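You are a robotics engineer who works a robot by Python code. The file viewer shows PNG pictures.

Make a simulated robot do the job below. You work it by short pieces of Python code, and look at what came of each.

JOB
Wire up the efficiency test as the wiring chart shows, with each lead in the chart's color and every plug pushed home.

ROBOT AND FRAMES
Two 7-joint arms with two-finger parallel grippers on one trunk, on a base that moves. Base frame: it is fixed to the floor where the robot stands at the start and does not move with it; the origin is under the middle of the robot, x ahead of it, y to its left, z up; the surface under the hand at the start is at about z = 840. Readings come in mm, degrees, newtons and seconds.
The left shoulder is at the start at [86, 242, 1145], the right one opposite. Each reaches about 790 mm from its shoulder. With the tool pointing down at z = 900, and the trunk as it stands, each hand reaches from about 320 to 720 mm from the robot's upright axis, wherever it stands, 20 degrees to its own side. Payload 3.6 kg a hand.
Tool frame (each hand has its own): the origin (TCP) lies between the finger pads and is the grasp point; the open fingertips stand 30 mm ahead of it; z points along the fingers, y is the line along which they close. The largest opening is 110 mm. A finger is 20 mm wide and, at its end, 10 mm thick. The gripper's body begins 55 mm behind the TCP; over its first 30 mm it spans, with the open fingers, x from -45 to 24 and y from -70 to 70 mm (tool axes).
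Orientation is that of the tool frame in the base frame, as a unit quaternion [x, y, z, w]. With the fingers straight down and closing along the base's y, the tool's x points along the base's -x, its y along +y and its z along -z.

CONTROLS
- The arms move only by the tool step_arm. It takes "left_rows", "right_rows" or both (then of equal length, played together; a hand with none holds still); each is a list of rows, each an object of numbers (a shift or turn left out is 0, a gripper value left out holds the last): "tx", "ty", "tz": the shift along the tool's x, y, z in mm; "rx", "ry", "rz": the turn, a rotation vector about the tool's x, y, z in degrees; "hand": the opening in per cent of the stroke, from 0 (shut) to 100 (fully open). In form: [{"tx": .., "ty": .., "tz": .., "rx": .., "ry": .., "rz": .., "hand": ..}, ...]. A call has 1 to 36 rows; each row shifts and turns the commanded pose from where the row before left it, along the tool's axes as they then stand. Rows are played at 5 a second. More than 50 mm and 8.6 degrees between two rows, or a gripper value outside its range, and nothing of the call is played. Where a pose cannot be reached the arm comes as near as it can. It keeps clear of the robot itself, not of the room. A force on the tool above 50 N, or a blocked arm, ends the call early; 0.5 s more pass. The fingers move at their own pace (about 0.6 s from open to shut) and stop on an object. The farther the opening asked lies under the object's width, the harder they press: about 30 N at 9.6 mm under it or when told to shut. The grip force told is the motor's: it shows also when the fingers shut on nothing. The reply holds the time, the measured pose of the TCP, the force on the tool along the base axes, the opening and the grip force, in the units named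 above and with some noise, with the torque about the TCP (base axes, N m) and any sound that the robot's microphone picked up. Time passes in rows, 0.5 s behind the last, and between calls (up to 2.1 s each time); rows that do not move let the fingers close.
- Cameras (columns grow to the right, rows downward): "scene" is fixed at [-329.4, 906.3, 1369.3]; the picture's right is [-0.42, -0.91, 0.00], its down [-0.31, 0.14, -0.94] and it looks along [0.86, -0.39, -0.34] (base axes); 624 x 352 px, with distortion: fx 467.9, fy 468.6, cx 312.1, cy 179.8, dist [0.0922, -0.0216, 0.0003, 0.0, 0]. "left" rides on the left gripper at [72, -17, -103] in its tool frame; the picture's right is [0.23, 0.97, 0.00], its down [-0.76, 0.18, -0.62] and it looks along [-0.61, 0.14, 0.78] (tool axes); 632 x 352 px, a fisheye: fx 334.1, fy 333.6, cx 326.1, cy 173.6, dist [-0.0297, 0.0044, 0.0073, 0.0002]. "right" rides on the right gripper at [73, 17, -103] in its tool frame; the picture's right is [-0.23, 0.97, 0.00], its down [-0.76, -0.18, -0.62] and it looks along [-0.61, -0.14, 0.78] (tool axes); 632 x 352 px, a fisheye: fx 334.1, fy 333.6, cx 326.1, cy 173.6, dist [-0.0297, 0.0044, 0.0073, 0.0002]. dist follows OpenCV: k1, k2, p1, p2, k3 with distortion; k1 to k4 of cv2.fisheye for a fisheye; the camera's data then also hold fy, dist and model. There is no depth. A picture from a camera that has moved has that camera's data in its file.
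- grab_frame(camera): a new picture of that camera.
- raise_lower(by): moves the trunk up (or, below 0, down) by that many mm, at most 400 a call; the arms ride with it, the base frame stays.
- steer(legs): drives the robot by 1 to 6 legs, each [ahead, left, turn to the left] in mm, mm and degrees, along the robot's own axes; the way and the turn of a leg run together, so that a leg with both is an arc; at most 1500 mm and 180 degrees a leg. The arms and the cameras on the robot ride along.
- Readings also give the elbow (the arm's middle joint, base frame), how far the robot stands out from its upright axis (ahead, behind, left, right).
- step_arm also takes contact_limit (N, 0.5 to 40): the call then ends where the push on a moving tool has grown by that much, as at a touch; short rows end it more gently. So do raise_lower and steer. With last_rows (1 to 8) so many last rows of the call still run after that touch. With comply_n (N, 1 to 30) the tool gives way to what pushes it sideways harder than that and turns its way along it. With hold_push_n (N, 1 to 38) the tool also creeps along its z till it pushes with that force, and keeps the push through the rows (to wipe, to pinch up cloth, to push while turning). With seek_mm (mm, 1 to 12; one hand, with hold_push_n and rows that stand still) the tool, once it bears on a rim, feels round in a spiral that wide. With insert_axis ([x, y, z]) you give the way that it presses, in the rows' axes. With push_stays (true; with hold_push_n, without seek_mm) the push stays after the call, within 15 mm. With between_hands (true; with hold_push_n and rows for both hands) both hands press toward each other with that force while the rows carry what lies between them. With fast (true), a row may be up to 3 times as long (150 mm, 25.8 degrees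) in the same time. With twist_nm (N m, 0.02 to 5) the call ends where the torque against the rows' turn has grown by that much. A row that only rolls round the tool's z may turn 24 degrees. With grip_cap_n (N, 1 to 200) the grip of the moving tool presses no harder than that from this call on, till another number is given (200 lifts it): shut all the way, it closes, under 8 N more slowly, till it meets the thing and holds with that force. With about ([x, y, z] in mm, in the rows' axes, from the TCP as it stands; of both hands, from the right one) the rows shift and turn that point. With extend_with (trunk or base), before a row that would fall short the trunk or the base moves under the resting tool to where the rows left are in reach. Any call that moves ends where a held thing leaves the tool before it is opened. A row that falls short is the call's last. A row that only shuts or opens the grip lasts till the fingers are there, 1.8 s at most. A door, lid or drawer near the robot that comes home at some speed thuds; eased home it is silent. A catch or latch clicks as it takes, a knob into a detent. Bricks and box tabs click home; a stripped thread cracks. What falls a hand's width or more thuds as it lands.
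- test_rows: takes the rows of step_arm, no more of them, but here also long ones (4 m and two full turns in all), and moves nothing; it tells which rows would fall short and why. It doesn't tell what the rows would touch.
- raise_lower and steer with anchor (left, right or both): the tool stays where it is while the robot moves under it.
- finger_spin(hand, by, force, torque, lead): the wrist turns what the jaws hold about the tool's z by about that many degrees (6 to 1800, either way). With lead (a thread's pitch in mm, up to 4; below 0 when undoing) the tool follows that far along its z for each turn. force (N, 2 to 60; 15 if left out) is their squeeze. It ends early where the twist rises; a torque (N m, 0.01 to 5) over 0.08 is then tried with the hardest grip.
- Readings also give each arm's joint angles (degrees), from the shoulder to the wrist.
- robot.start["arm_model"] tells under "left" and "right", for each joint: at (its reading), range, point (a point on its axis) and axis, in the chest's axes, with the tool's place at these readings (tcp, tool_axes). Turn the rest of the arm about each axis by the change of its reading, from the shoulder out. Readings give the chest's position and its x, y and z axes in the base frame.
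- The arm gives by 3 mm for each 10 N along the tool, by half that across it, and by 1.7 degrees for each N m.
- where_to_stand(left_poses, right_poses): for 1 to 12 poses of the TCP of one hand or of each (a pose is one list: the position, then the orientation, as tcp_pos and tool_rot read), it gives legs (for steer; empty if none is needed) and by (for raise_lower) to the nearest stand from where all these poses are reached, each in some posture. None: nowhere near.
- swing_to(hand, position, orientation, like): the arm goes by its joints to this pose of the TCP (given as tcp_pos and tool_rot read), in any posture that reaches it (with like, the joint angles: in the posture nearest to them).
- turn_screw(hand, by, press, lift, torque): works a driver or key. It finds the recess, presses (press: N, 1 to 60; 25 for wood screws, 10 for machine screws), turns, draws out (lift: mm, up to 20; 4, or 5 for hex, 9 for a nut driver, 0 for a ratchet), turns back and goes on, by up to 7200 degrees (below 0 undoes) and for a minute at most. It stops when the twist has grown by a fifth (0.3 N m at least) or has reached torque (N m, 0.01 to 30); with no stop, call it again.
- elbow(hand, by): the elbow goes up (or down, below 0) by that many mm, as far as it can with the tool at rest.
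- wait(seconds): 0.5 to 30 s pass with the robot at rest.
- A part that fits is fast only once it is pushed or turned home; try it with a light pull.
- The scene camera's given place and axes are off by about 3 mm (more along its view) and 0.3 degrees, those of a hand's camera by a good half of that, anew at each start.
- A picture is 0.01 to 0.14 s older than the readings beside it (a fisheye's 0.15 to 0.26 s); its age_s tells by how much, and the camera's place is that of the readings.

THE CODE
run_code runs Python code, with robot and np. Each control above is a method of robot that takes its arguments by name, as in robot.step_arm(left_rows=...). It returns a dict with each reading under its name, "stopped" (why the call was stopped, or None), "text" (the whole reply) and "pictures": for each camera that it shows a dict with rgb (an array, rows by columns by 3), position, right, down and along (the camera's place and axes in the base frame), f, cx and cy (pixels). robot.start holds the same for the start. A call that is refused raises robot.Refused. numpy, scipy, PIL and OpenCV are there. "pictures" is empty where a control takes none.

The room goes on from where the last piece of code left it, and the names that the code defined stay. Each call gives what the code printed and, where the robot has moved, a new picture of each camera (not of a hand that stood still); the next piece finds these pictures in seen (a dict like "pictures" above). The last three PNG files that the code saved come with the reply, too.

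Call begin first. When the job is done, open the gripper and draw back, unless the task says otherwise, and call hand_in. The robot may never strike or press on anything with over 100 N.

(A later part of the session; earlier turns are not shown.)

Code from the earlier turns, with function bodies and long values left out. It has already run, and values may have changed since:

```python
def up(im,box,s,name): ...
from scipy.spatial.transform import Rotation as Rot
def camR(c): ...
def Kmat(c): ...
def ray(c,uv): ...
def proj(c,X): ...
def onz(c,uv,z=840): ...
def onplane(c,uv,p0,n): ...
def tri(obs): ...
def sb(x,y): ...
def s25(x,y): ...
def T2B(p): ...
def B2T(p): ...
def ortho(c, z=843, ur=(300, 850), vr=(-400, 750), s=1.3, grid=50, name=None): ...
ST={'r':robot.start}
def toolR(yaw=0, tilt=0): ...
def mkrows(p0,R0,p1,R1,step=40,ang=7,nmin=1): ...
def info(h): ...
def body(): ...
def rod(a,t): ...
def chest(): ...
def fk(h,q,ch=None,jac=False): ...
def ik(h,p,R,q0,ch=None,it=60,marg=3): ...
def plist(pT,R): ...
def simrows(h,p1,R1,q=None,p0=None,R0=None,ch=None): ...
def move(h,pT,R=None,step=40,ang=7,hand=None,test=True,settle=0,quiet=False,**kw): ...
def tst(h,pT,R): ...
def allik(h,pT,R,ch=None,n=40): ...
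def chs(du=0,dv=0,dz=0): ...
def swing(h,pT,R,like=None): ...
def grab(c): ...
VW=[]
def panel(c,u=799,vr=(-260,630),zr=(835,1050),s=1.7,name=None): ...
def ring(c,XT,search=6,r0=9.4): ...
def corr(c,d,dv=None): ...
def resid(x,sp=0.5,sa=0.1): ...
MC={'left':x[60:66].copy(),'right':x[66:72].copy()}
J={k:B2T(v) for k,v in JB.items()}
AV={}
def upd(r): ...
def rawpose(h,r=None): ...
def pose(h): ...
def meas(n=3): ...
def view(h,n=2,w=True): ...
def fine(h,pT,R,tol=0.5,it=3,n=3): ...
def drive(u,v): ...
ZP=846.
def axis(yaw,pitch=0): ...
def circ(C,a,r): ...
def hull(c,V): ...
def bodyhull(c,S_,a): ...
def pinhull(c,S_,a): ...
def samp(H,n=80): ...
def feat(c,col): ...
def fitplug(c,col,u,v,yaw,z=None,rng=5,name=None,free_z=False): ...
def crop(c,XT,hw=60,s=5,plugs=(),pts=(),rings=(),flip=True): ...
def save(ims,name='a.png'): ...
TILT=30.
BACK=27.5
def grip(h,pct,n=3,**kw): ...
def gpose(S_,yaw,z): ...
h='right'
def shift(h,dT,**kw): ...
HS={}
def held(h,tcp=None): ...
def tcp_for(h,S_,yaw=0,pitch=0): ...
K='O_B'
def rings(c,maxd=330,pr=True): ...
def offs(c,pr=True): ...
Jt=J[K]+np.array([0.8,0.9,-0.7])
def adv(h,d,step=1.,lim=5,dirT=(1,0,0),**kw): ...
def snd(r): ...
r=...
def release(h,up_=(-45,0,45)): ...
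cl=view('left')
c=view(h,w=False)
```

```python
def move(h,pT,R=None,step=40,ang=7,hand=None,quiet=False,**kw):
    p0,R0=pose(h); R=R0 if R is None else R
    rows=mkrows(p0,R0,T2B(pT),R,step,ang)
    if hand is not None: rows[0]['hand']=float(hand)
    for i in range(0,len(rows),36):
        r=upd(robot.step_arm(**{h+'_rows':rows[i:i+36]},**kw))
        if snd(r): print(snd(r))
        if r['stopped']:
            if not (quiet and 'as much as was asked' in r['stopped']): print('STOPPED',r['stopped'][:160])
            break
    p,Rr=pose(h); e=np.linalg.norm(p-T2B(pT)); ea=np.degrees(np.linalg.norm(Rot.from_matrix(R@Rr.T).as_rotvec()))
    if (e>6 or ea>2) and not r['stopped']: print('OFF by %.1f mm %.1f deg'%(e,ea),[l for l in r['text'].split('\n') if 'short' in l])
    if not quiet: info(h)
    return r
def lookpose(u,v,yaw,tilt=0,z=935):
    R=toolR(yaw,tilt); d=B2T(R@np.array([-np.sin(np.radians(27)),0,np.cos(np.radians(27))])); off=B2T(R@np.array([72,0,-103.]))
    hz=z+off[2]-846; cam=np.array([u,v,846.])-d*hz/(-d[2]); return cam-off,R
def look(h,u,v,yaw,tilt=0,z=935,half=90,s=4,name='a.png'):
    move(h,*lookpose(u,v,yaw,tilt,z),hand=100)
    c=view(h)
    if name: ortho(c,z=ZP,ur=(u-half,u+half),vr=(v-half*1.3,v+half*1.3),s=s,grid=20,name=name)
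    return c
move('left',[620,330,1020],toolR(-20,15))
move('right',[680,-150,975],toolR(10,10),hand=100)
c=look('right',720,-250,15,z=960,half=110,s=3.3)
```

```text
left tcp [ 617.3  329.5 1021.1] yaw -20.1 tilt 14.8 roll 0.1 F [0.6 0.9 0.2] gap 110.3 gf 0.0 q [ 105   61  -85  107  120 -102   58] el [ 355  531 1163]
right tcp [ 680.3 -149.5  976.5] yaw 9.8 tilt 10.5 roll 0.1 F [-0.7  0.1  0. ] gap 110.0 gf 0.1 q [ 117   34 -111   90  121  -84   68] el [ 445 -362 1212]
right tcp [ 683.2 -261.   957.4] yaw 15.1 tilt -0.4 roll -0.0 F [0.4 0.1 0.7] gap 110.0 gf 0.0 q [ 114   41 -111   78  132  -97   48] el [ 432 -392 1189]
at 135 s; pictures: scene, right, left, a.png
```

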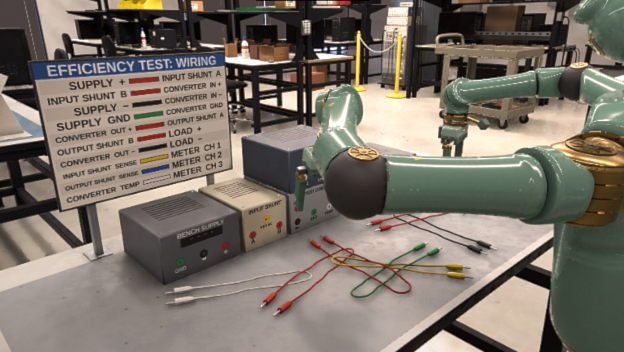

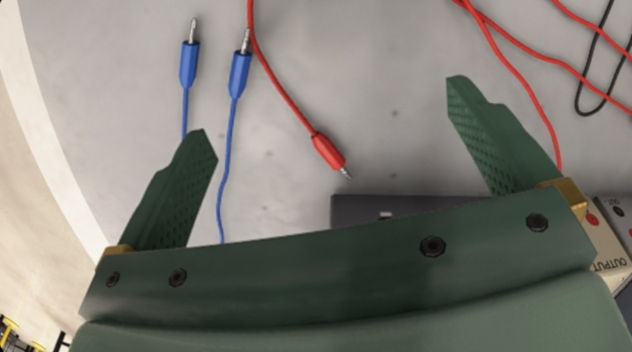

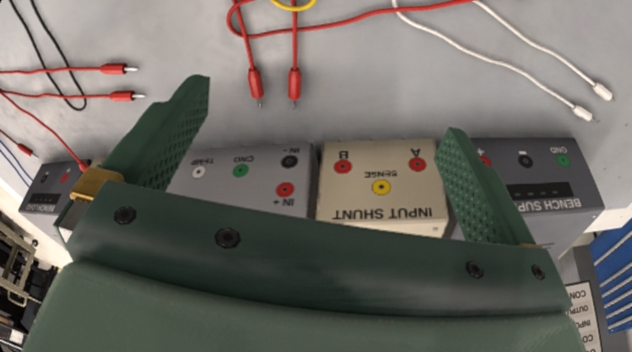

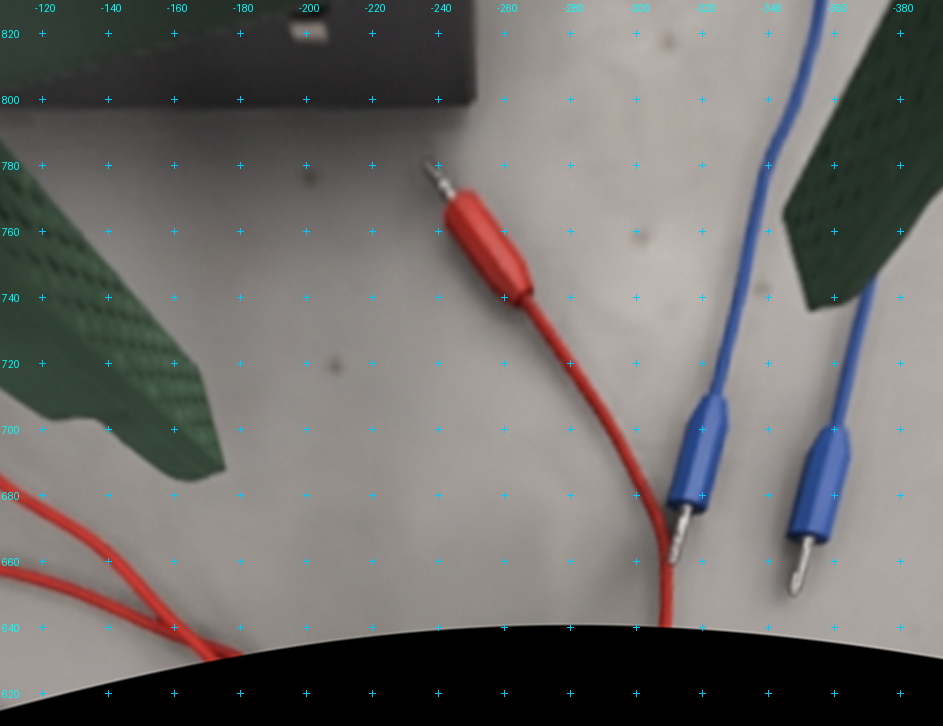

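```python
rr=[B2T(robot.wait(seconds=0.5)['right_tcp_pos']) for i in range(12)]; print(np.array(rr).T, np.std(rr,0))
def pick(h,Sg,yg,tilt=TILT,op=25,back=BACK,lift=(0,0,35),zhi=905):
    Rg=toolR(yg,tilt); t=np.radians(tilt); zt=840+30*np.cos(t)+10*np.sin(t)
    def gp(z):
        p=Sg-back*axis(yg); p[2]=z; return p
    move(h,gp(zhi),Rg,hand=op,quiet=True); 
    if np.linalg.norm(B2T(pose(h)[0])-gp(zhi))>6: print('not there'); info(h); return False
    move(h,gp(zt+14),Rg,step=12,quiet=True,contact_limit=5); meas(4)
    c0=view(h,w=False,n=1)
    r=move(h,gp(zt+3.5),Rg,step=6,quiet=True,contact_limit=4)
    if r['stopped']: print('early touch'); info(h); return False
    r=adv(h,8,1,lim=2.5,dirT=(0,0,-1)); meas(3); zz=pose(h)[0][2]
    print('touch at %+.1f'%(zz-zt),bool(r['stopped']),AV[h+'F'])
    if zz-zt>2.2: print('too high'); return False
    adv(h,0.6+max(0,AV[h+'F'][2]-1)/4,1,lim=None,dirT=(0,0,1))
    grip(h,0,5); meas(4); info(h)
    p,R=pose(h); s_=R.T@(T2B(Sg)-p); print('in hand',s_); s_[1]=0
    a_=np.array([-np.cos(t),0,np.sin(t)]); dn=np.array([np.sin(t),0,np.cos(t)])
    s_=s_+dn*0.6*((zt+0.6-ZP)-s_@dn)
    HS[h]=(s_,a_)
    if lift is not None: shift(h,lift,step=15,quiet=True)
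    c1=view(h); print('gap',ST['r'][h+'_finger_gap'],'F',AV[h+'F'])
    save([crop(c0,Sg,60,3,[(Sg,axis(yg))]),crop(c1,held(h)[0],45,4,[held(h)])])
    return True
Sg,yg=fitplug(c,'red',754,-256,36)
pick('right',Sg,yg,lift=(-20,0,35))
```

```text
[[ 683.1  683.1  683.1  683.1  683.1  683.1  683.1  683.1  683.1  683.1  683.1  683.1]
 [-261.  -261.  -261.  -261.  -261.  -261.  -261.  -261.  -261.  -261.  -261.  -261. ]
 [ 957.3  957.3  957.3  957.3  957.3  957.3  957.3  957.3  957.3  957.3  957.3  957.3]] [0. 0. 0.]
plug centre [ 753.1 -256.1] yaw 35.9 score 0.385
touch at -0.7 True [0.2 0.3 0. ]
right tcp [ 746.5 -262.4  870.5] yaw 36.4 tilt 30.1 roll 0.1 F [-0.  -0.1  0.1] gap 10.5 gf 29.9 q [ 91  48 -96  75 108 -54   3] el [ 407 -422 1106]
in hand [-10.3   1.1  34.2]
gap 10.5 F [-0.3  0.  -0.8]
at 156 s; pictures: scene, right, a.png
```

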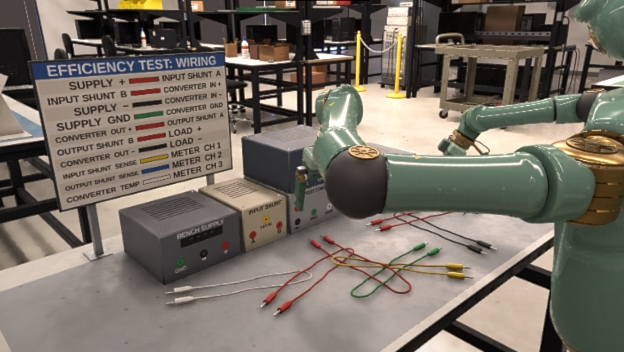

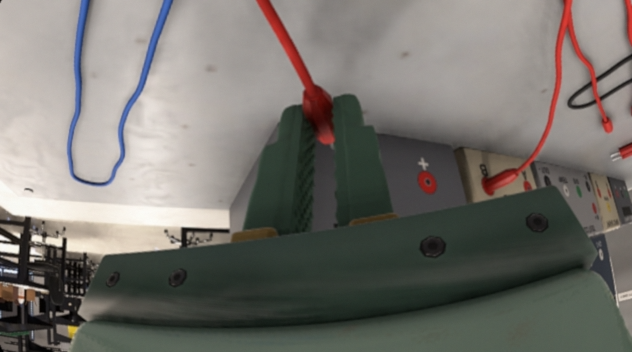

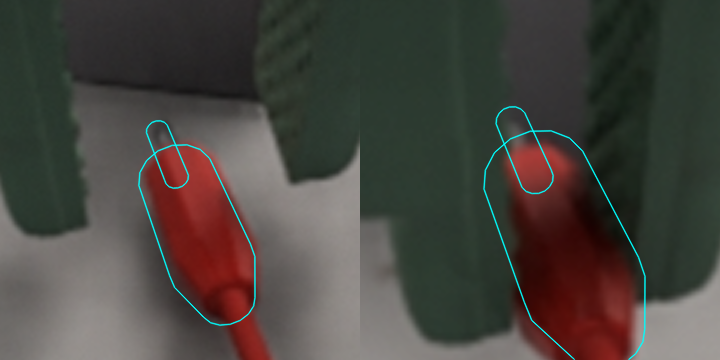

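```python
MT={}
for hh in ('left','right'):
    V=[c for c in VW if c['hand']==hh]
    t=np.mean([c['tcp'][1].T@(c['position']-c['tcp'][0]) for c in V],0); Rm=Rot.from_matrix([c['tcp'][1].T@camR(c) for c in V]).mean().as_matrix()
    print(hh,t,np.std([c['tcp'][1].T@(c['position']-c['tcp'][0]) for c in V],0)); 
    nom=np.array([72,-17 if hh=='left' else 17,-103.]); t=(t+nom)/2
    MT[hh]=(t,Rm)
def meas(n=1):
    rr=[robot.wait(seconds=0.5) for i in range(min(n,2))]; upd(rr[-1])
    for h in ('left','right'): AV[h+'F']=B2T(np.mean([r[h+'_contact_force'] for r in rr],0))
def view(h,n=2,w=True):
    if w: meas(1)
    cs=[grab(h) for i in range(n)]; c=dict(cs[0])
    c['rgb']=np.mean([a['rgb'] for a in cs],0).round().astype(np.uint8)
    R=camR(c)@MT[h][1].T; AV[h]=(c['position']-R@MT[h][0],R)
    c=corr(c,MC[h]); c['hand']=h; c['tcp']=AV[h]; return c
def approach(h,K,via=(-70,0,15),gap=26):
    if via is not None: move(h,*tcp_for(h,J[K]+via),step=20,quiet=True,contact_limit=None) if False else move(h,*tcp_for(h,J[K]+via),step=20,quiet=True)
    move(h,*tcp_for(h,J[K]+[-gap-6,0,0]),step=12,quiet=True)
    c=view(h); o=offs(c); o=np.zeros(3) if o is None else o
    print('err',held(h)[0]-J[K]-o,'F',AV[h+'F'])
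    move(h,*tcp_for(h,J[K]+o+[-gap,0,0]),quiet=True)
    c=view(h); o2=offs(c,False); o=o if o2 is None else o2
    ST['Jt']=J[K]+o; print('err',held(h)[0]-ST['Jt'],'ax',held(h)[1]*57.3); info(h)
    return c
K='L_+'
c=approach('right',K)
save([crop(c,held(h)[0],60,4,[held(h)],rings=[ST['Jt']])])
```

```text
left [  72.   -18.  -102.4] [0.3 0.7 0.5]
right [  72.7   16.5 -102. ] [0.9 0.8 0.6]
O_A(-1.1,0.1) O_S(-0.9,0.0) L_-(-0.0,0.2)
  offset [ 0.8 -0.4 -0.2] rms px 0.07
err [-32.4   1.4   0.3] F [-0.3  0.5 -0.3]
err [-26.    0.2  -0.5] ax [57.3  0.2 -0.2]
right tcp [ 749.1 -135.9  905.1] yaw 0.2 tilt 29.8 roll 0.1 F [-0.2  0.1 -0.4] gap 10.5 gf 29.6 q [ 100   31 -103   84   83  -71   83] el [ 466 -345 1137]
at 161 s; pictures: scene, right, a.png
```

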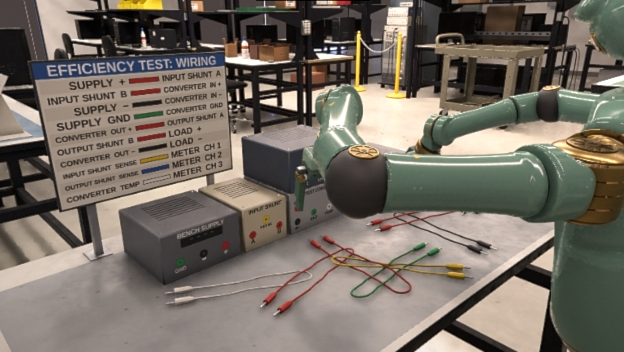

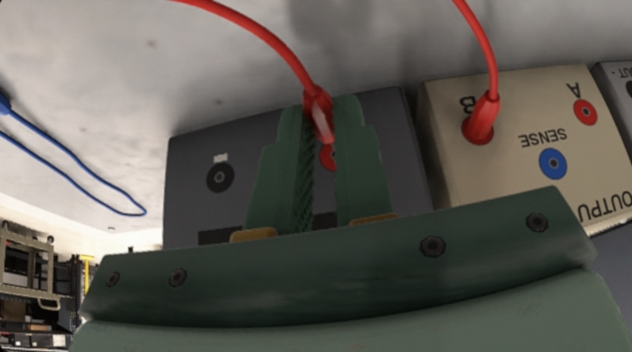

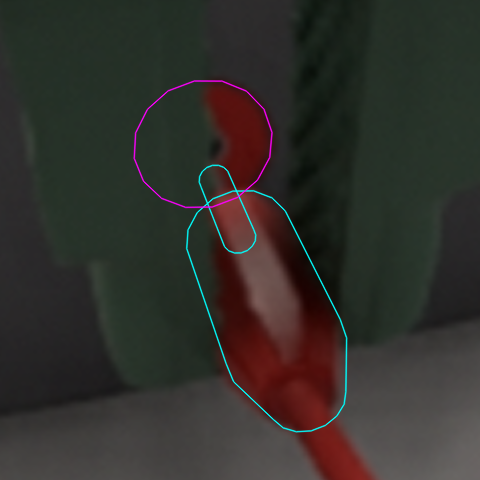

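```python
def insert(h,fmax=16):
    Jt=ST['Jt']; e=held(h)[0]-Jt
    r=adv(h,-11-e[0],1.2,lim=6,dirT=np.array([-11-e[0],-e[1],-e[2]])/(-11-e[0])); c=view(h,n=1); e=held(h)[0]-Jt; F=AV[h+'F']
    print('half',e,F,'stopped' if r['stopped'] else '',snd(r))
    if e[0]<-14: print('RIM?'); return False
    snap=bool(snd(r)); log=[]
    for i in range(14):
        r=adv(h,3 if i<2 else 1.5,1,lim=9); snap|=bool(snd(r)); c=view(h,n=1); e=held(h)[0]-Jt; F=AV[h+'F']
        log.append('%.1f:%.0fN%s'%(e[0],-F[0],'*' if snd(r) else ''))
        if F[0]<-fmax or e[0]>3: break
    print(' '.join(log),'end',e,F,'SNAP' if snap else 'no snap')
    return snap and e[0]>-2.5 and F[0]<-fmax
def check(h,K):
    c=view(h); o=offs(c,False); o=np.zeros(3) if o is None else o
    save([crop(c,J[K]-[15,0,0],45,4,[(J[K]+o,axis(0))]),crop(c,J[K]-[15,0,0],45,4)],'b.png'); return c
ok=insert('right')
if ok: release('right'); check('right',K)
```

```text
half [-11.   -1.3   0.6] [-3.9 -1.1 -0.8]  []
-8.7:3N -5.7:5N -4.6:7N -5.0:9N -2.7:8N -1.4:8N* -0.3:10N 0.3:15N -1.4:19N end [-1.4 -0.4 -0.1] [-19.   -2.3  -0.7] SNAP
right tcp [ 728.4 -135.7  964.9] yaw 0.1 tilt 30.3 roll 0.0 F [-0.   0.6  0.5] gap 22.0 gf 0.0 q [ 107   34 -102   92   90  -79   88] el [ 453 -360 1172]
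at 182 s; pictures: scene, right, b.png
```

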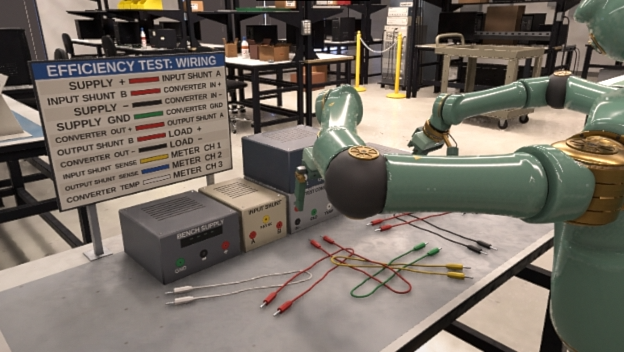

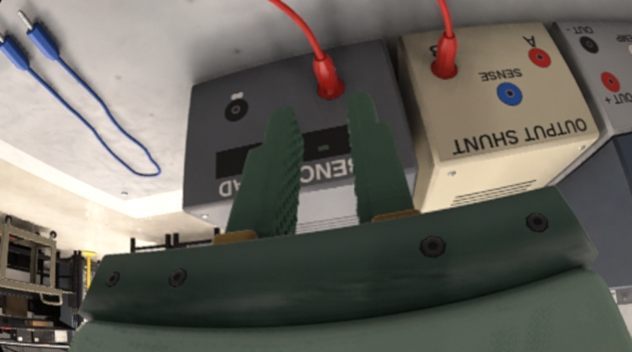

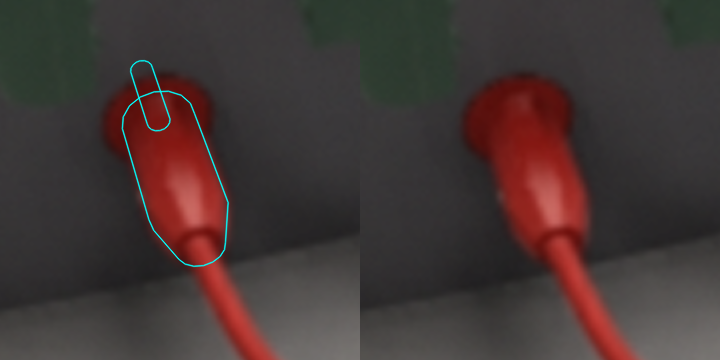

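```python
def survey(h,u,v,z=1080,tilt=-8,ur=None,vr=None,s=1.9,name='a.png',yaw=0):
    move(h,[u,v,z],toolR(yaw,tilt),hand=100)
    c=view(h); ortho(c,z=844,ur=ur or (max(u-70,350),810),vr=vr or (v-300,v+300),s=s,name=name); return c
c=survey('right',520,-120,1100,-8,ur=(420,810),vr=(-520,150),s=1.9)
```

```text
right tcp [ 519.5 -120.1 1099.4] yaw 0.2 tilt -7.9 roll 0.0 F [-0.1  0.1  0.5] gap 110.1 gf 0.2 q [ 135   37 -106  108  160 -110  102] el [ 405 -375 1288]
at 185 s; pictures: scene, right, a.png
```

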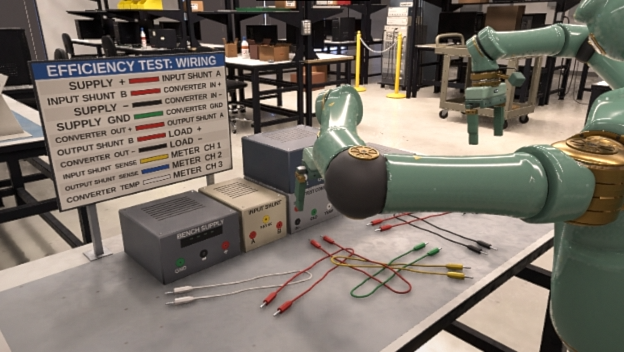

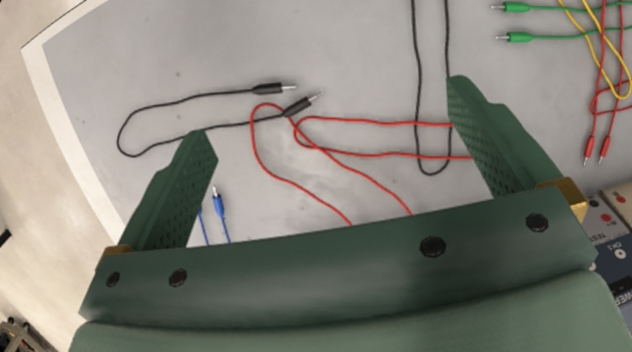

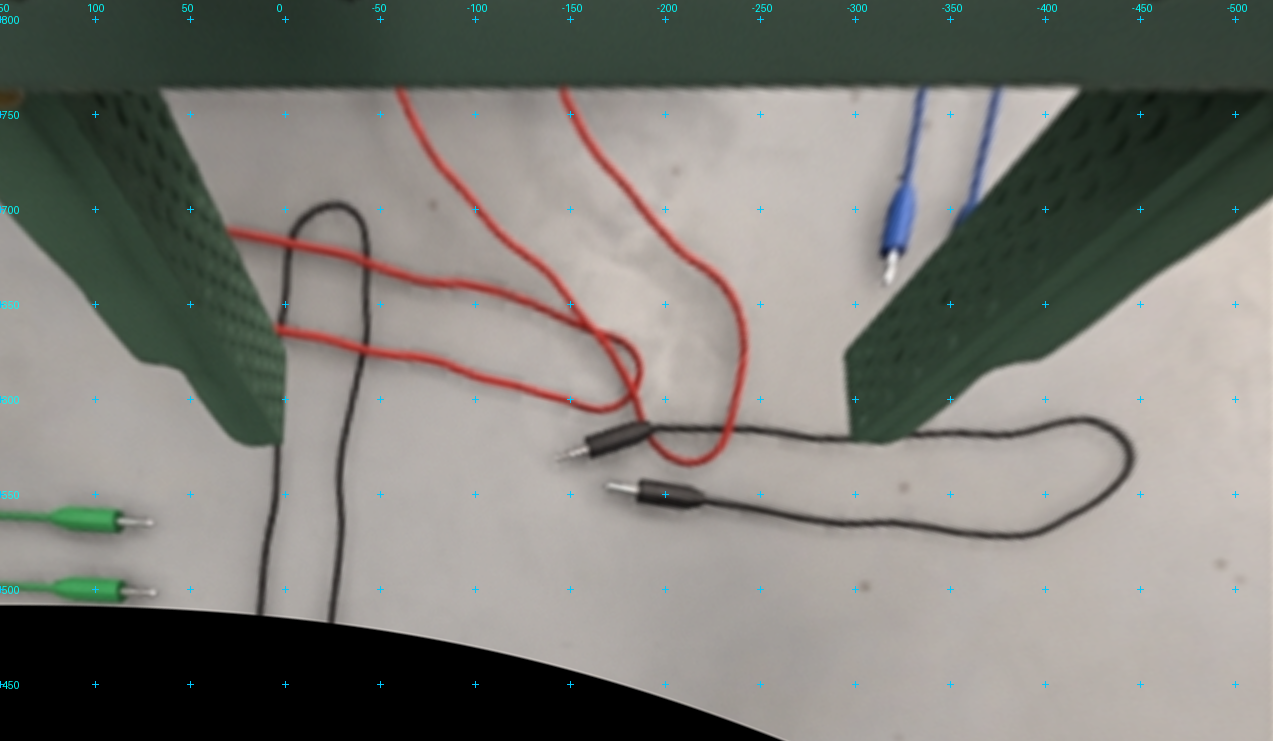

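```python
c=look('right',568,-188,95,z=940,half=70,s=4.5)
Sa,ya=fitplug(c,'black',581,-176,105); Sb,yb=fitplug(c,'black',550,-202,85)
save([crop(c,s_-12*axis(y_),45,4,[(s_,axis(y_))]) for s_,y_ in ((Sa,ya),(Sb,yb))],'b.png')
```

```text
right tcp [ 569.2 -215.7  941.5] yaw 94.9 tilt -0.0 roll 0.3 F [-0.   0.2 -0.2] gap 110.1 gf 0.1 q [  93   53  -83  111  124 -114    0] el [ 387 -444 1123]
plug centre [ 579.1 -174.7] yaw 107.7 score 0.175
plug centre [ 549.2 -202.3] yaw 82.2 score 0.187
at 188 s; pictures: scene, right, a.png, b.png
```

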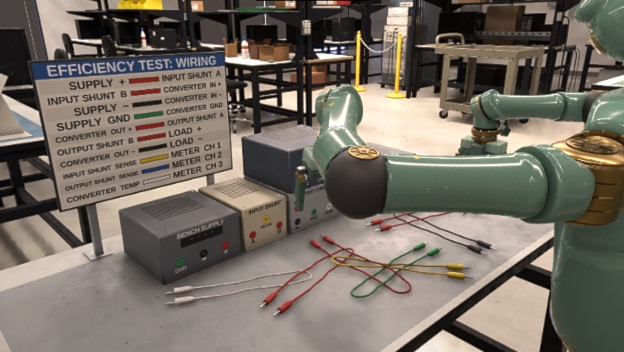

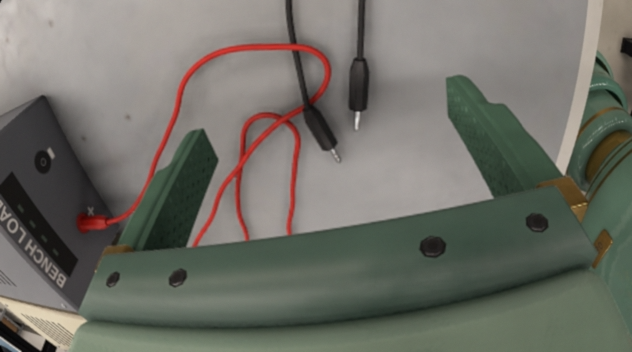

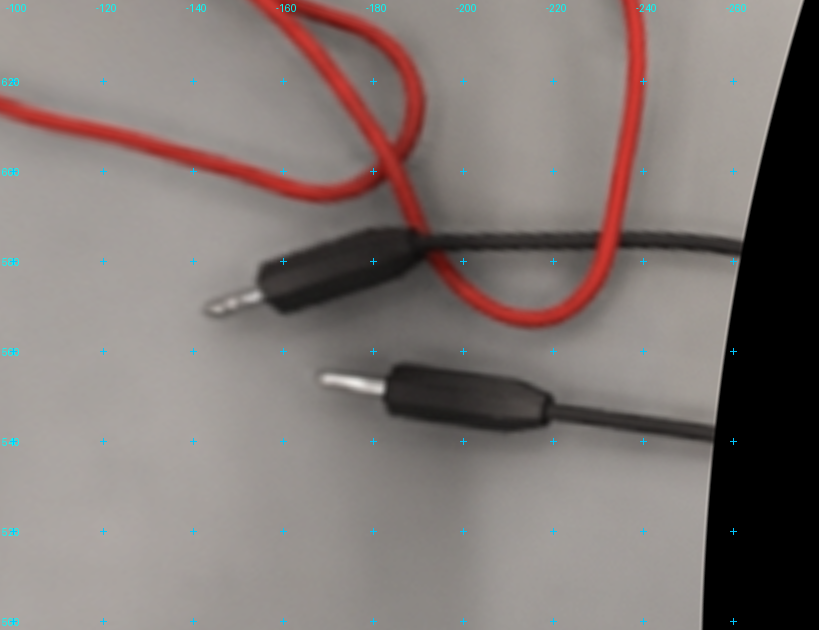

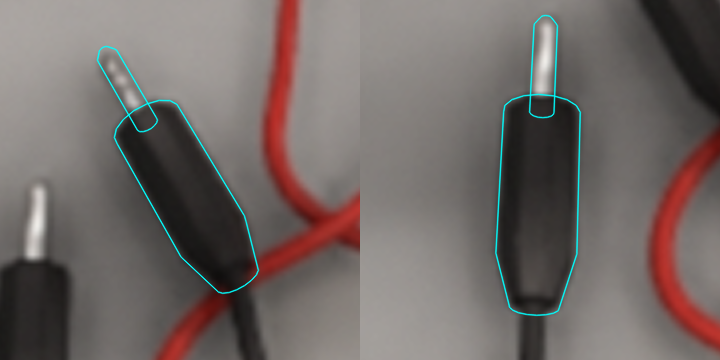

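```python
move('right',[600,-100,965],toolR(90,0))
c=look('right',680,72,82,z=940,half=60,s=4.5)
Sa,ya=fitplug(c,'red',697,68,82); Sb,yb=fitplug(c,'red',660,80,78)
save([crop(c,s_-12*axis(y_),45,4,[(s_,axis(y_))]) for s_,y_ in ((Sa,ya),(Sb,yb))],'b.png')
```

```text
right tcp [ 598.7 -100.8  964.4] yaw 90.2 tilt 0.2 roll -0.3 F [-0.8  0.1  0.1] gap 110.1 gf 0.0 q [  99   33  -86  100  126 -114   14] el [ 458 -359 1140]
right tcp [676.4  45.2 941.2] yaw 81.9 tilt -0.2 roll 0.1 F [0.1 0.1 0.1] gap 110.1 gf 0.1 q [  97    0  -87   56  122 -111   11] el [ 495 -178 1128]
plug centre [694.5  64.1] yaw 78.8 score 0.383
plug centre [655.9  75. ] yaw 76.1 score 0.390
at 192 s; pictures: scene, right, a.png, b.png
```

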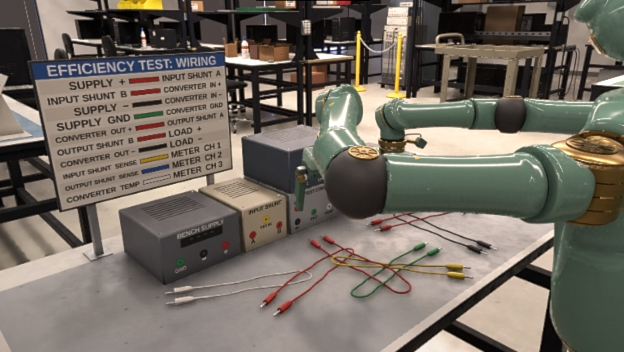

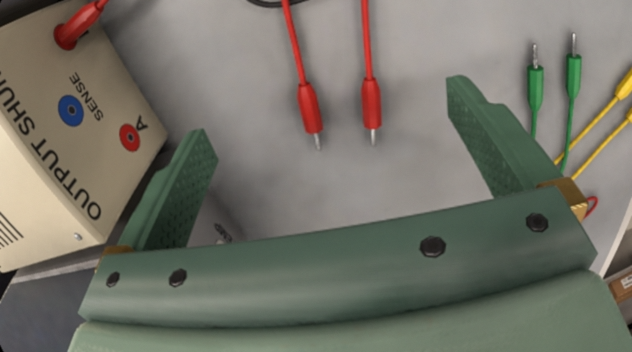

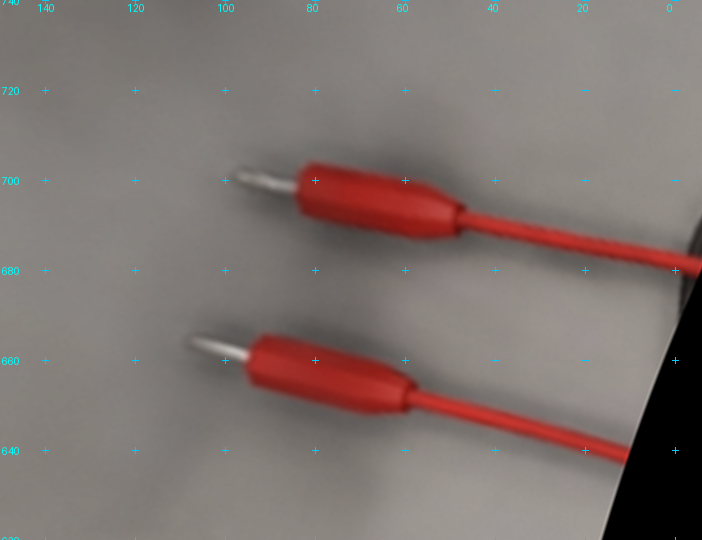

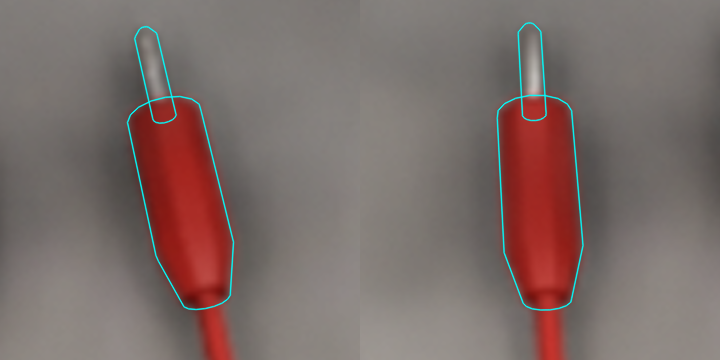

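```python
def pick(h,Sg,yg,tilt=TILT,op=25,back=BACK,lift=(0,0,35),zhi=905,pitch=0):
    Rg=toolR(yg,tilt); t=np.radians(tilt); zt=840+30*np.cos(t)+10*np.sin(t)
    def gp(z):
        p=Sg-back*axis(yg); p[2]=z; return p
    move(h,gp(zhi),Rg,hand=op,quiet=True); 
    if np.linalg.norm(B2T(pose(h)[0])-gp(zhi))>6: print('not there'); info(h); return False
    move(h,gp(zt+14),Rg,step=12,quiet=True,contact_limit=5)
    c0=view(h,n=1)
    r=move(h,gp(zt+3.5),Rg,step=6,quiet=True,contact_limit=4)
    if r['stopped']: print('early touch'); info(h); return False
    r=adv(h,8,1,lim=2.5,dirT=(0,0,-1)); z1=pose(h)[0][2]; view(h,n=1); zz=(pose(h)[0][2]+z1)/2
    print('touch at %+.1f'%(zz-zt),bool(r['stopped']),AV[h+'F'])
    if zz-zt>2.4: print('too high'); return False
    adv(h,0.5+max(0,AV[h+'F'][2]-1)/4,1,lim=None,dirT=(0,0,1))
    grip(h,0,5); view(h,n=1); info(h)
    p,R=pose(h); s_=R.T@(T2B(Sg)-p); print('in hand',s_); s_[1]=0
    tp=t+np.radians(-pitch); a_=np.array([-np.cos(tp),0,np.sin(tp)]); dn=np.array([np.sin(t),0,np.cos(t)])
    s_=s_+dn*0.8*((zt+0.5-Sg[2])-s_@dn)
    HS[h]=(s_,a_)
    if lift is not None: shift(h,lift,step=15,quiet=True)
    c1=view(h); print('gap',ST['r'][h+'_finger_gap'],'F',AV[h+'F'])
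    save([crop(c0,Sg-10*axis(yg),60,3,[(Sg,axis(yg))]),crop(c1,held(h)[0]-10*held(h)[1],45,4,[held(h)])])
    return 8<ST['r'][h+'_finger_gap']<13.5
h='right'; K='O_A'
if pick(h,Sa,ya,lift=(0,20,25)):
    shift(h,[0,60,10],step=15)
    c=approach(h,K,via=(-70,10,10))
    save([crop(c,held(h)[0],60,3,[held(h)],rings=[ST['Jt']])],'b.png')
```

```text
touch at +1.3 True [-0.4 -0.1 -0.8]
right tcp [693.4  54.  872.3] yaw 78.7 tilt 30.0 roll 0.0 F [-0.8 -0.2 -0.4] gap 10.6 gf 30.2 q [ 79  12 -74  67 102 -77  -8] el [ 471 -248 1040]
in hand [-10.4   0.9  36.4]
gap 10.6 F [ 0.4 -0.6 -0.9]
right tcp [694.1 134.6 907.6] yaw 78.6 tilt 30.1 roll -0.1 F [0.7 0.7 0.5] gap 10.6 gf 29.9 q [ 84  -1 -73  55 102 -79  -5] el [ 482 -172 1063]
C_GND(0.6,-0.1) C_TEMP(0.8,-0.1) C_OUT+(0.9,-0.3) C_OUT-(0.9,-0.1) L_-(1.3,-0.4)
  offset [ 0.3  1.  -0.3] rms px 0.10
err [-32.2  -0.5  -0.3] F [-0.  -0.1 -0.1]
err [-26.2   0.2   0.1] ax [57.3 -0.1  0.2]
right tcp [748.3  23.2 904.9] yaw -0.1 tilt 30.2 roll 0.0 F [-0.4  0.3 -0.3] gap 10.6 gf 29.6 q [ 89   6 -86  68  77 -89  92] el [ 489 -215 1085]
at 209 s; pictures: scene, right, a.png, b.png
```

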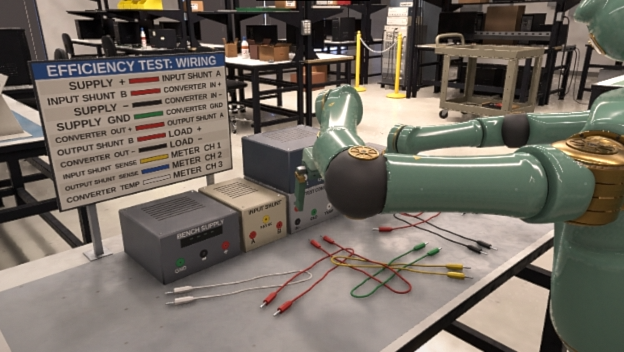

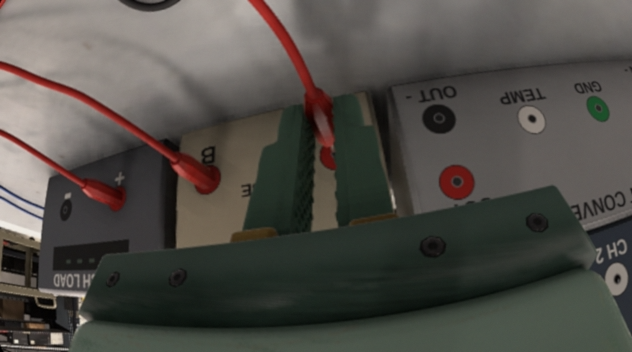

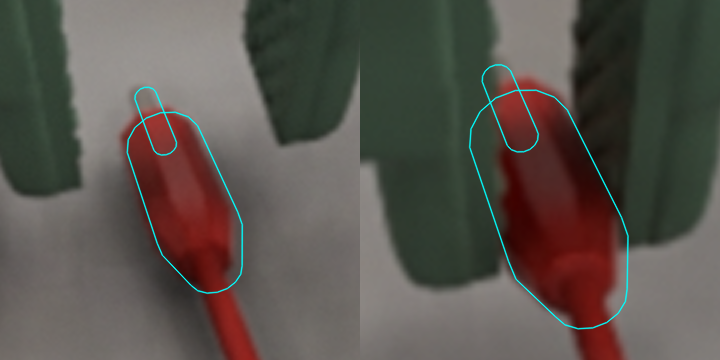

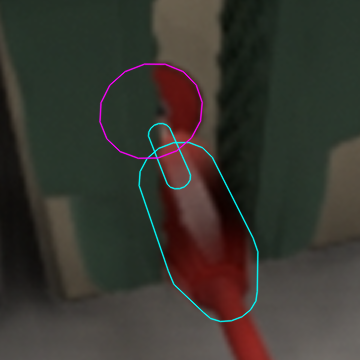

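```python
ok=insert(h)
if ok:
    release(h); check(h,K)
    c=survey('right',520,-100,1080,-8,ur=(450,780),vr=(-480,170),s=1.6)
```

```text
half [-11.9  -0.5   0. ] [-2.5 -0.8 -1.4]  []
-8.2:3N -6.8:7N -6.2:7N -4.6:8N -3.0:8N* -2.5:10N -2.5:14N -1.4:20N end [-1.4 -0.2 -0.1] [-20.4  -2.4  -4.1] SNAP
right tcp [726.6  24.  964.7] yaw -0.1 tilt 29.9 roll -0.1 F [ 0.1 -0.9 -1. ] gap 21.9 gf 0.0 q [ 95   9 -85  76  86 -98  98] el [ 492 -229 1117]
right tcp [ 520.  -102.2 1080.2] yaw -0.2 tilt -8.0 roll 0.3 F [-0.9 -0.4  0. ] gap 109.8 gf 0.1 q [ 119   36  -90  108  157 -120  116] el [ 439 -370 1227]
at 231 s; pictures: scene, right, b.png, a.png
```

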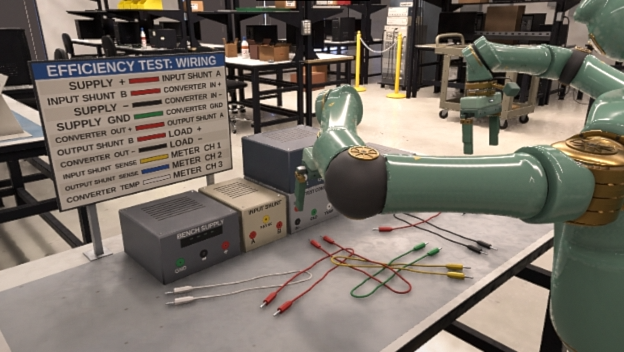

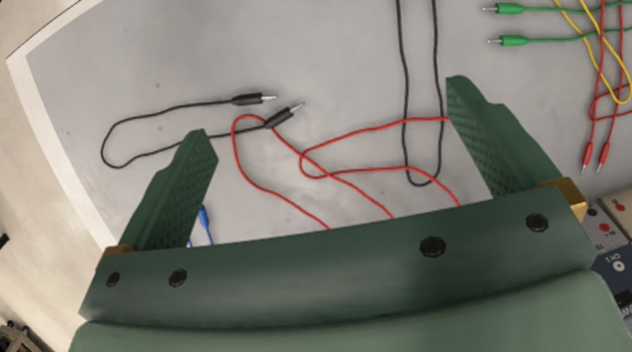

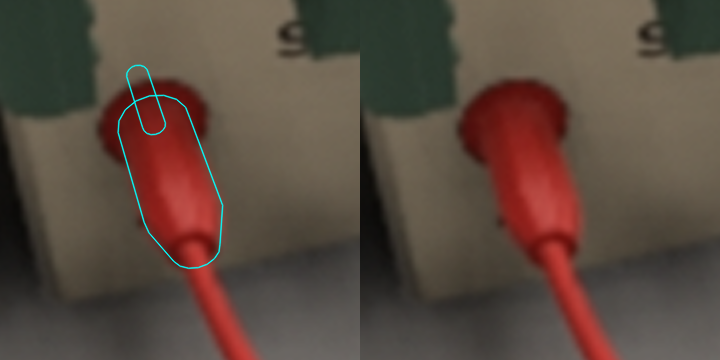

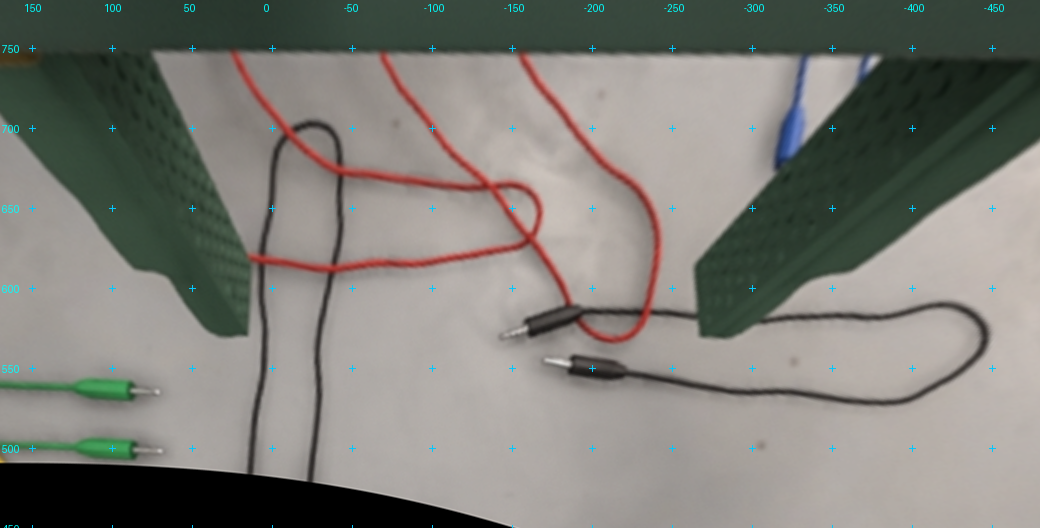

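```python
c=look('right',575,-175,100,z=940,name=None)
Sa,ya=fitplug(c,'black',579,-175,107.7)
if pick(h,Sa,ya,op=21,lift=(0,0,3)):
    shift(h,[-12,50,0],step=10); adv(h,3,1,lim=None,dirT=(0,0,-1)); view(h,n=1); Sn=held(h)[0]
    grip(h,22,3); shift(h,[0,0,30],quiet=True)
    c=look('right',*(Sn-17*axis(ya))[:2],ya,z=935,half=60,s=3.5)
    Sa,ya=fitplug(c,'black',*(Sn-17*axis(ya))[:2],ya)
    save([crop(c,Sa-12*axis(ya),45,4,[(Sa,axis(ya))])],'b.png')
```

```text
right tcp [ 578.9 -201.9  939.4] yaw 99.8 tilt -0.2 roll -0.3 F [0.2 0.3 0.4] gap 109.8 gf 0.0 q [  71   44  -54  109  128 -140   10] el [ 401 -411 1045]
plug centre [ 579.7 -176.2] yaw 107.2 score 0.170
touch at -0.1 True [0.  0.  0.5]
right tcp [ 581.9 -186.7  871.4] yaw 106.8 tilt 30.0 roll 0.2 F [ 0.1 -0.6 -0.3] gap 11.2 gf 30.0 q [  49   39  -32   96  125 -124  -26] el [ 356 -394  963]
in hand [-11.3  -0.8  35.9]
gap 11.2 F [0.1 0.4 0.5]
right tcp [ 567.9 -134.6  874.5] yaw 106.8 tilt 29.9 roll 0.2 F [-0.3 -0.1  0. ] gap 11.2 gf 30.4 q [  50   36  -36  101  121 -120  -20] el [ 366 -378  958]
right tcp [ 573.2 -148.8  937.7] yaw 107.6 tilt 0.3 roll -0.3 F [-1.4 -0.4  0.4] gap 110.1 gf 0.0 q [  75   38  -60  109  126 -137    8] el [ 422 -384 1047]
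plug centre [ 567.9 -126.5] yaw 106.3 score 0.187
at 252 s; pictures: scene, right, a.png, b.png
```

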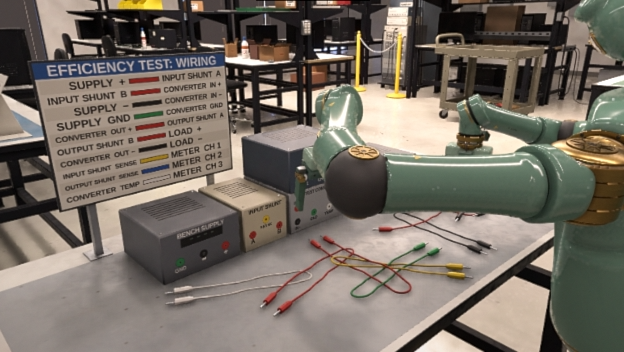

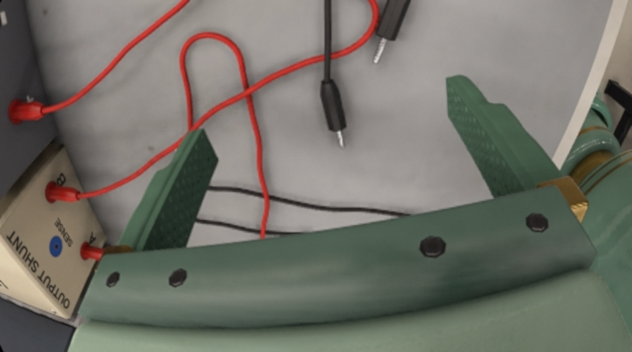

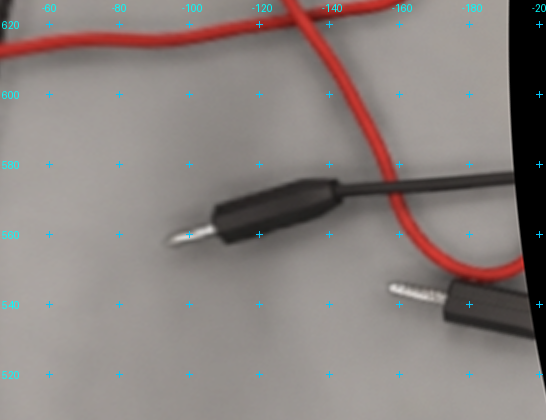

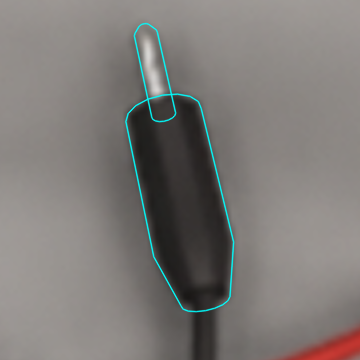

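```python
def elb(h,zmin=1110,to=1160):
    z=ST['r'][h+'_elbow'][2]
    if z<zmin:
        r=upd(robot.elbow(hand=h,by=float(to-z))); print('elbow %.0f -> %.0f'%(z,r[h+'_elbow'][2]),r['stopped'] or '')
elb(h)
K='C_OUT-'
if pick(h,Sa,ya,op=23,lift=(0,10,30)):
    move(h,*tcp_for(h,[620,20,885],yaw=60),step=15); print(ST['r']['right_contact_force'])
    c=approach(h,K,via=(-75,0,15))
    save([crop(c,held(h)[0],60,3,[held(h)],rings=[ST['Jt']])],'b.png')
```

```text
elbow 1042 -> 1159 
touch at +0.1 True [0.7 0.4 0.7]
right tcp [ 569.2 -137.3  871.3] yaw 106.4 tilt 29.9 roll -0.1 F [-0.   0.2 -0.5] gap 10.6 gf 29.5 q [ 84  50 -87 101 126 -78 -40] el [ 394 -431 1081]
in hand [-11.4  -1.9  35.8]
gap 10.6 F [-0.1  0.3  0.9]
right tcp [607.3  -1.8 910. ] yaw 60.2 tilt 30.2 roll -0.1 F [ 0.5  0.  -0.8] gap 10.6 gf 30.4 q [ 94  33 -94 107  90 -65  36] el [ 456 -358 1107]
[0.5, 0.2, -0.8]
C_IN+(-1.4,0.7) C_IN-(-1.4,0.9) C_GND(-1.1,0.8) C_TEMP(-0.9,0.8)
  offset [ 0.8 -0.7  0.5] rms px 0.05
err [-32.1  -1.    0.1] F [-0.6 -0.   0.5]
err [-26.1  -0.2  -0.2] ax [57.3  0.4 -0. ]
right tcp [746.6  84.1 894.8] yaw 0.4 tilt 30.0 roll 0.1 F [-0.3 -0.9  0.1] gap 10.6 gf 30.8 q [ 94  -6 -96  54  82 -80  90] el [ 486 -150 1104]
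at 272 s; pictures: scene, right, a.png, b.png
```

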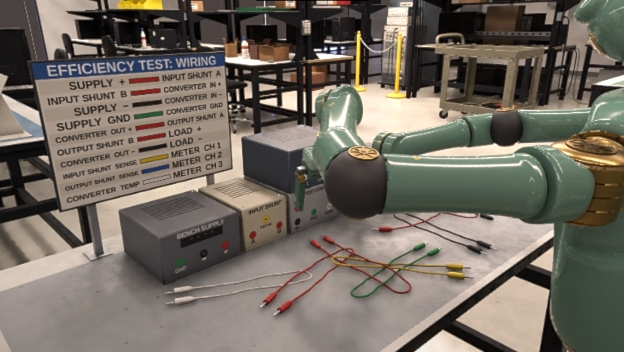

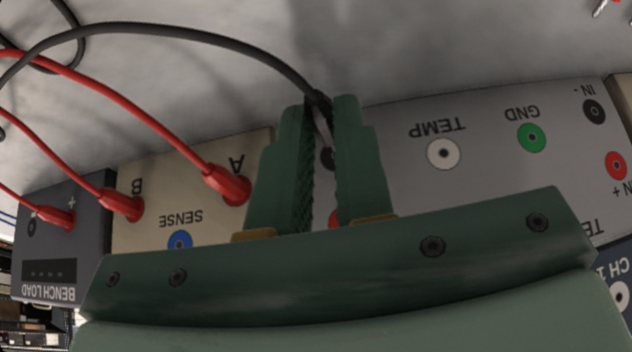

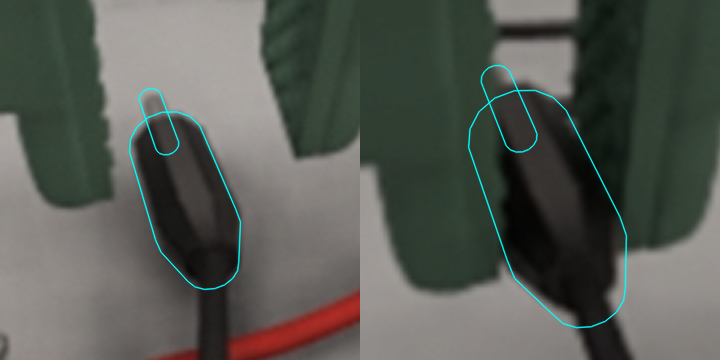

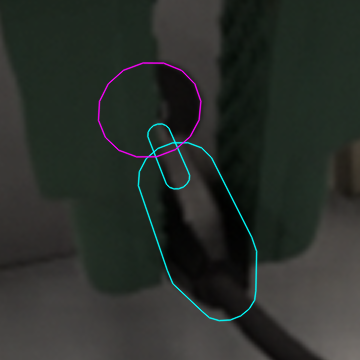

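```python
ok=insert(h)
if ok:
    release(h); check(h,K)
    c=survey('right',490,-80,1080,-8,ur=(430,740),vr=(-420,200),s=1.7); elb(h)
```

```text
half [-11.9  -0.9  -1.2] [-3.7 -2.6 -1.5]  []
-8.7:2N -6.2:5N -4.2:7N -4.5:10N -3.3:9N -1.9:9N* 0.3:11N 0.3:13N 0.5:20N end [ 0.5 -0.5  0.1] [-20.5  -5.8  -1.8] SNAP
right tcp [726.  83. 955.] yaw 0.1 tilt 29.9 roll -0.0 F [-0.7 -0.1  0.5] gap 22.2 gf 0.0 q [ 99  -2 -92  65  88 -91  98] el [ 491 -169 1131]
right tcp [ 489.4  -81.1 1079.9] yaw 0.1 tilt -7.7 roll 0.1 F [-0.3  0.2  0.3] gap 109.7 gf 0.1 q [ 123   34  -92  114  156 -114  118] el [ 435 -360 1247]
at 295 s; pictures: scene, right, b.png, a.png
```

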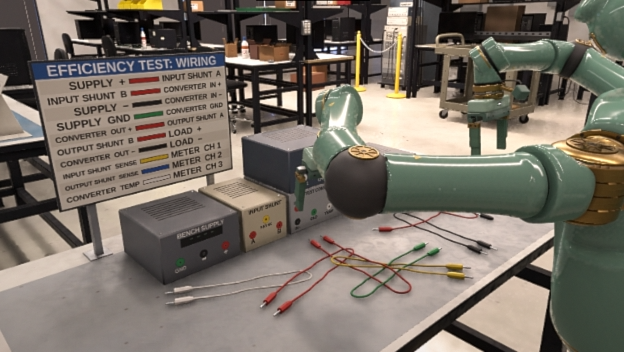

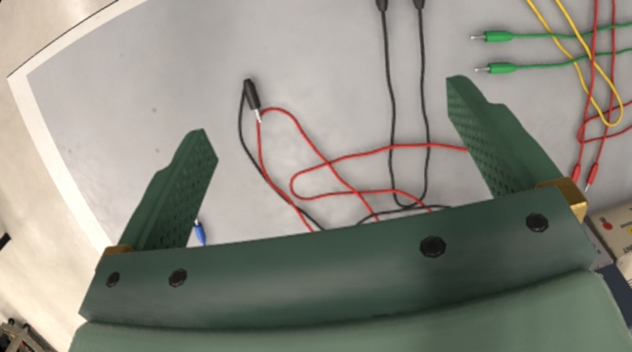

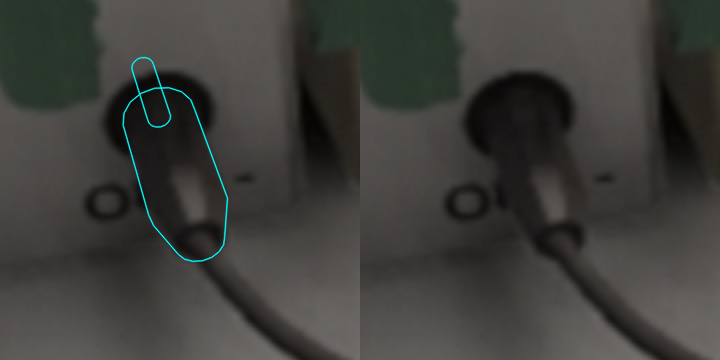

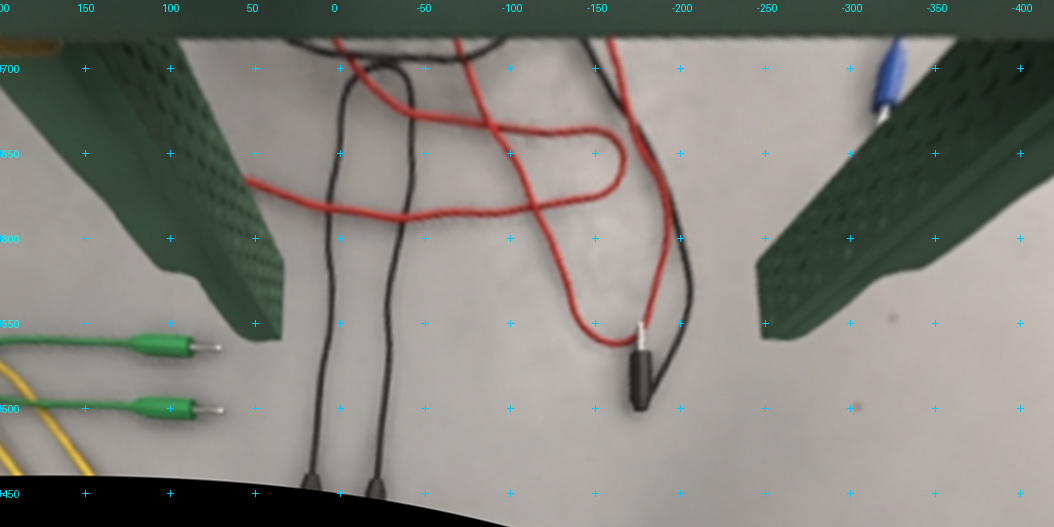

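```python
c=look('right',520,-180,0,z=930,half=55,s=5)
Sb,yb=fitplug(c,'black',517,-177,0)
save([crop(c,Sb-12*axis(yb),50,4,[(Sb,axis(yb))]),crop(c,Sb-12*axis(yb),50,4)],'b.png')
```

```text
right tcp [ 497.7 -180.7  929.7] yaw 0.2 tilt -0.6 roll 0.1 F [ 0.1 -0.1 -0.4] gap 109.7 gf 0.0 q [ 100   54  -94  127  120 -105  106] el [ 388 -447 1140]
plug centre [ 516.3 -176.1] yaw 0.9 score 0.203
at 297 s; pictures: scene, right, a.png, b.png
```

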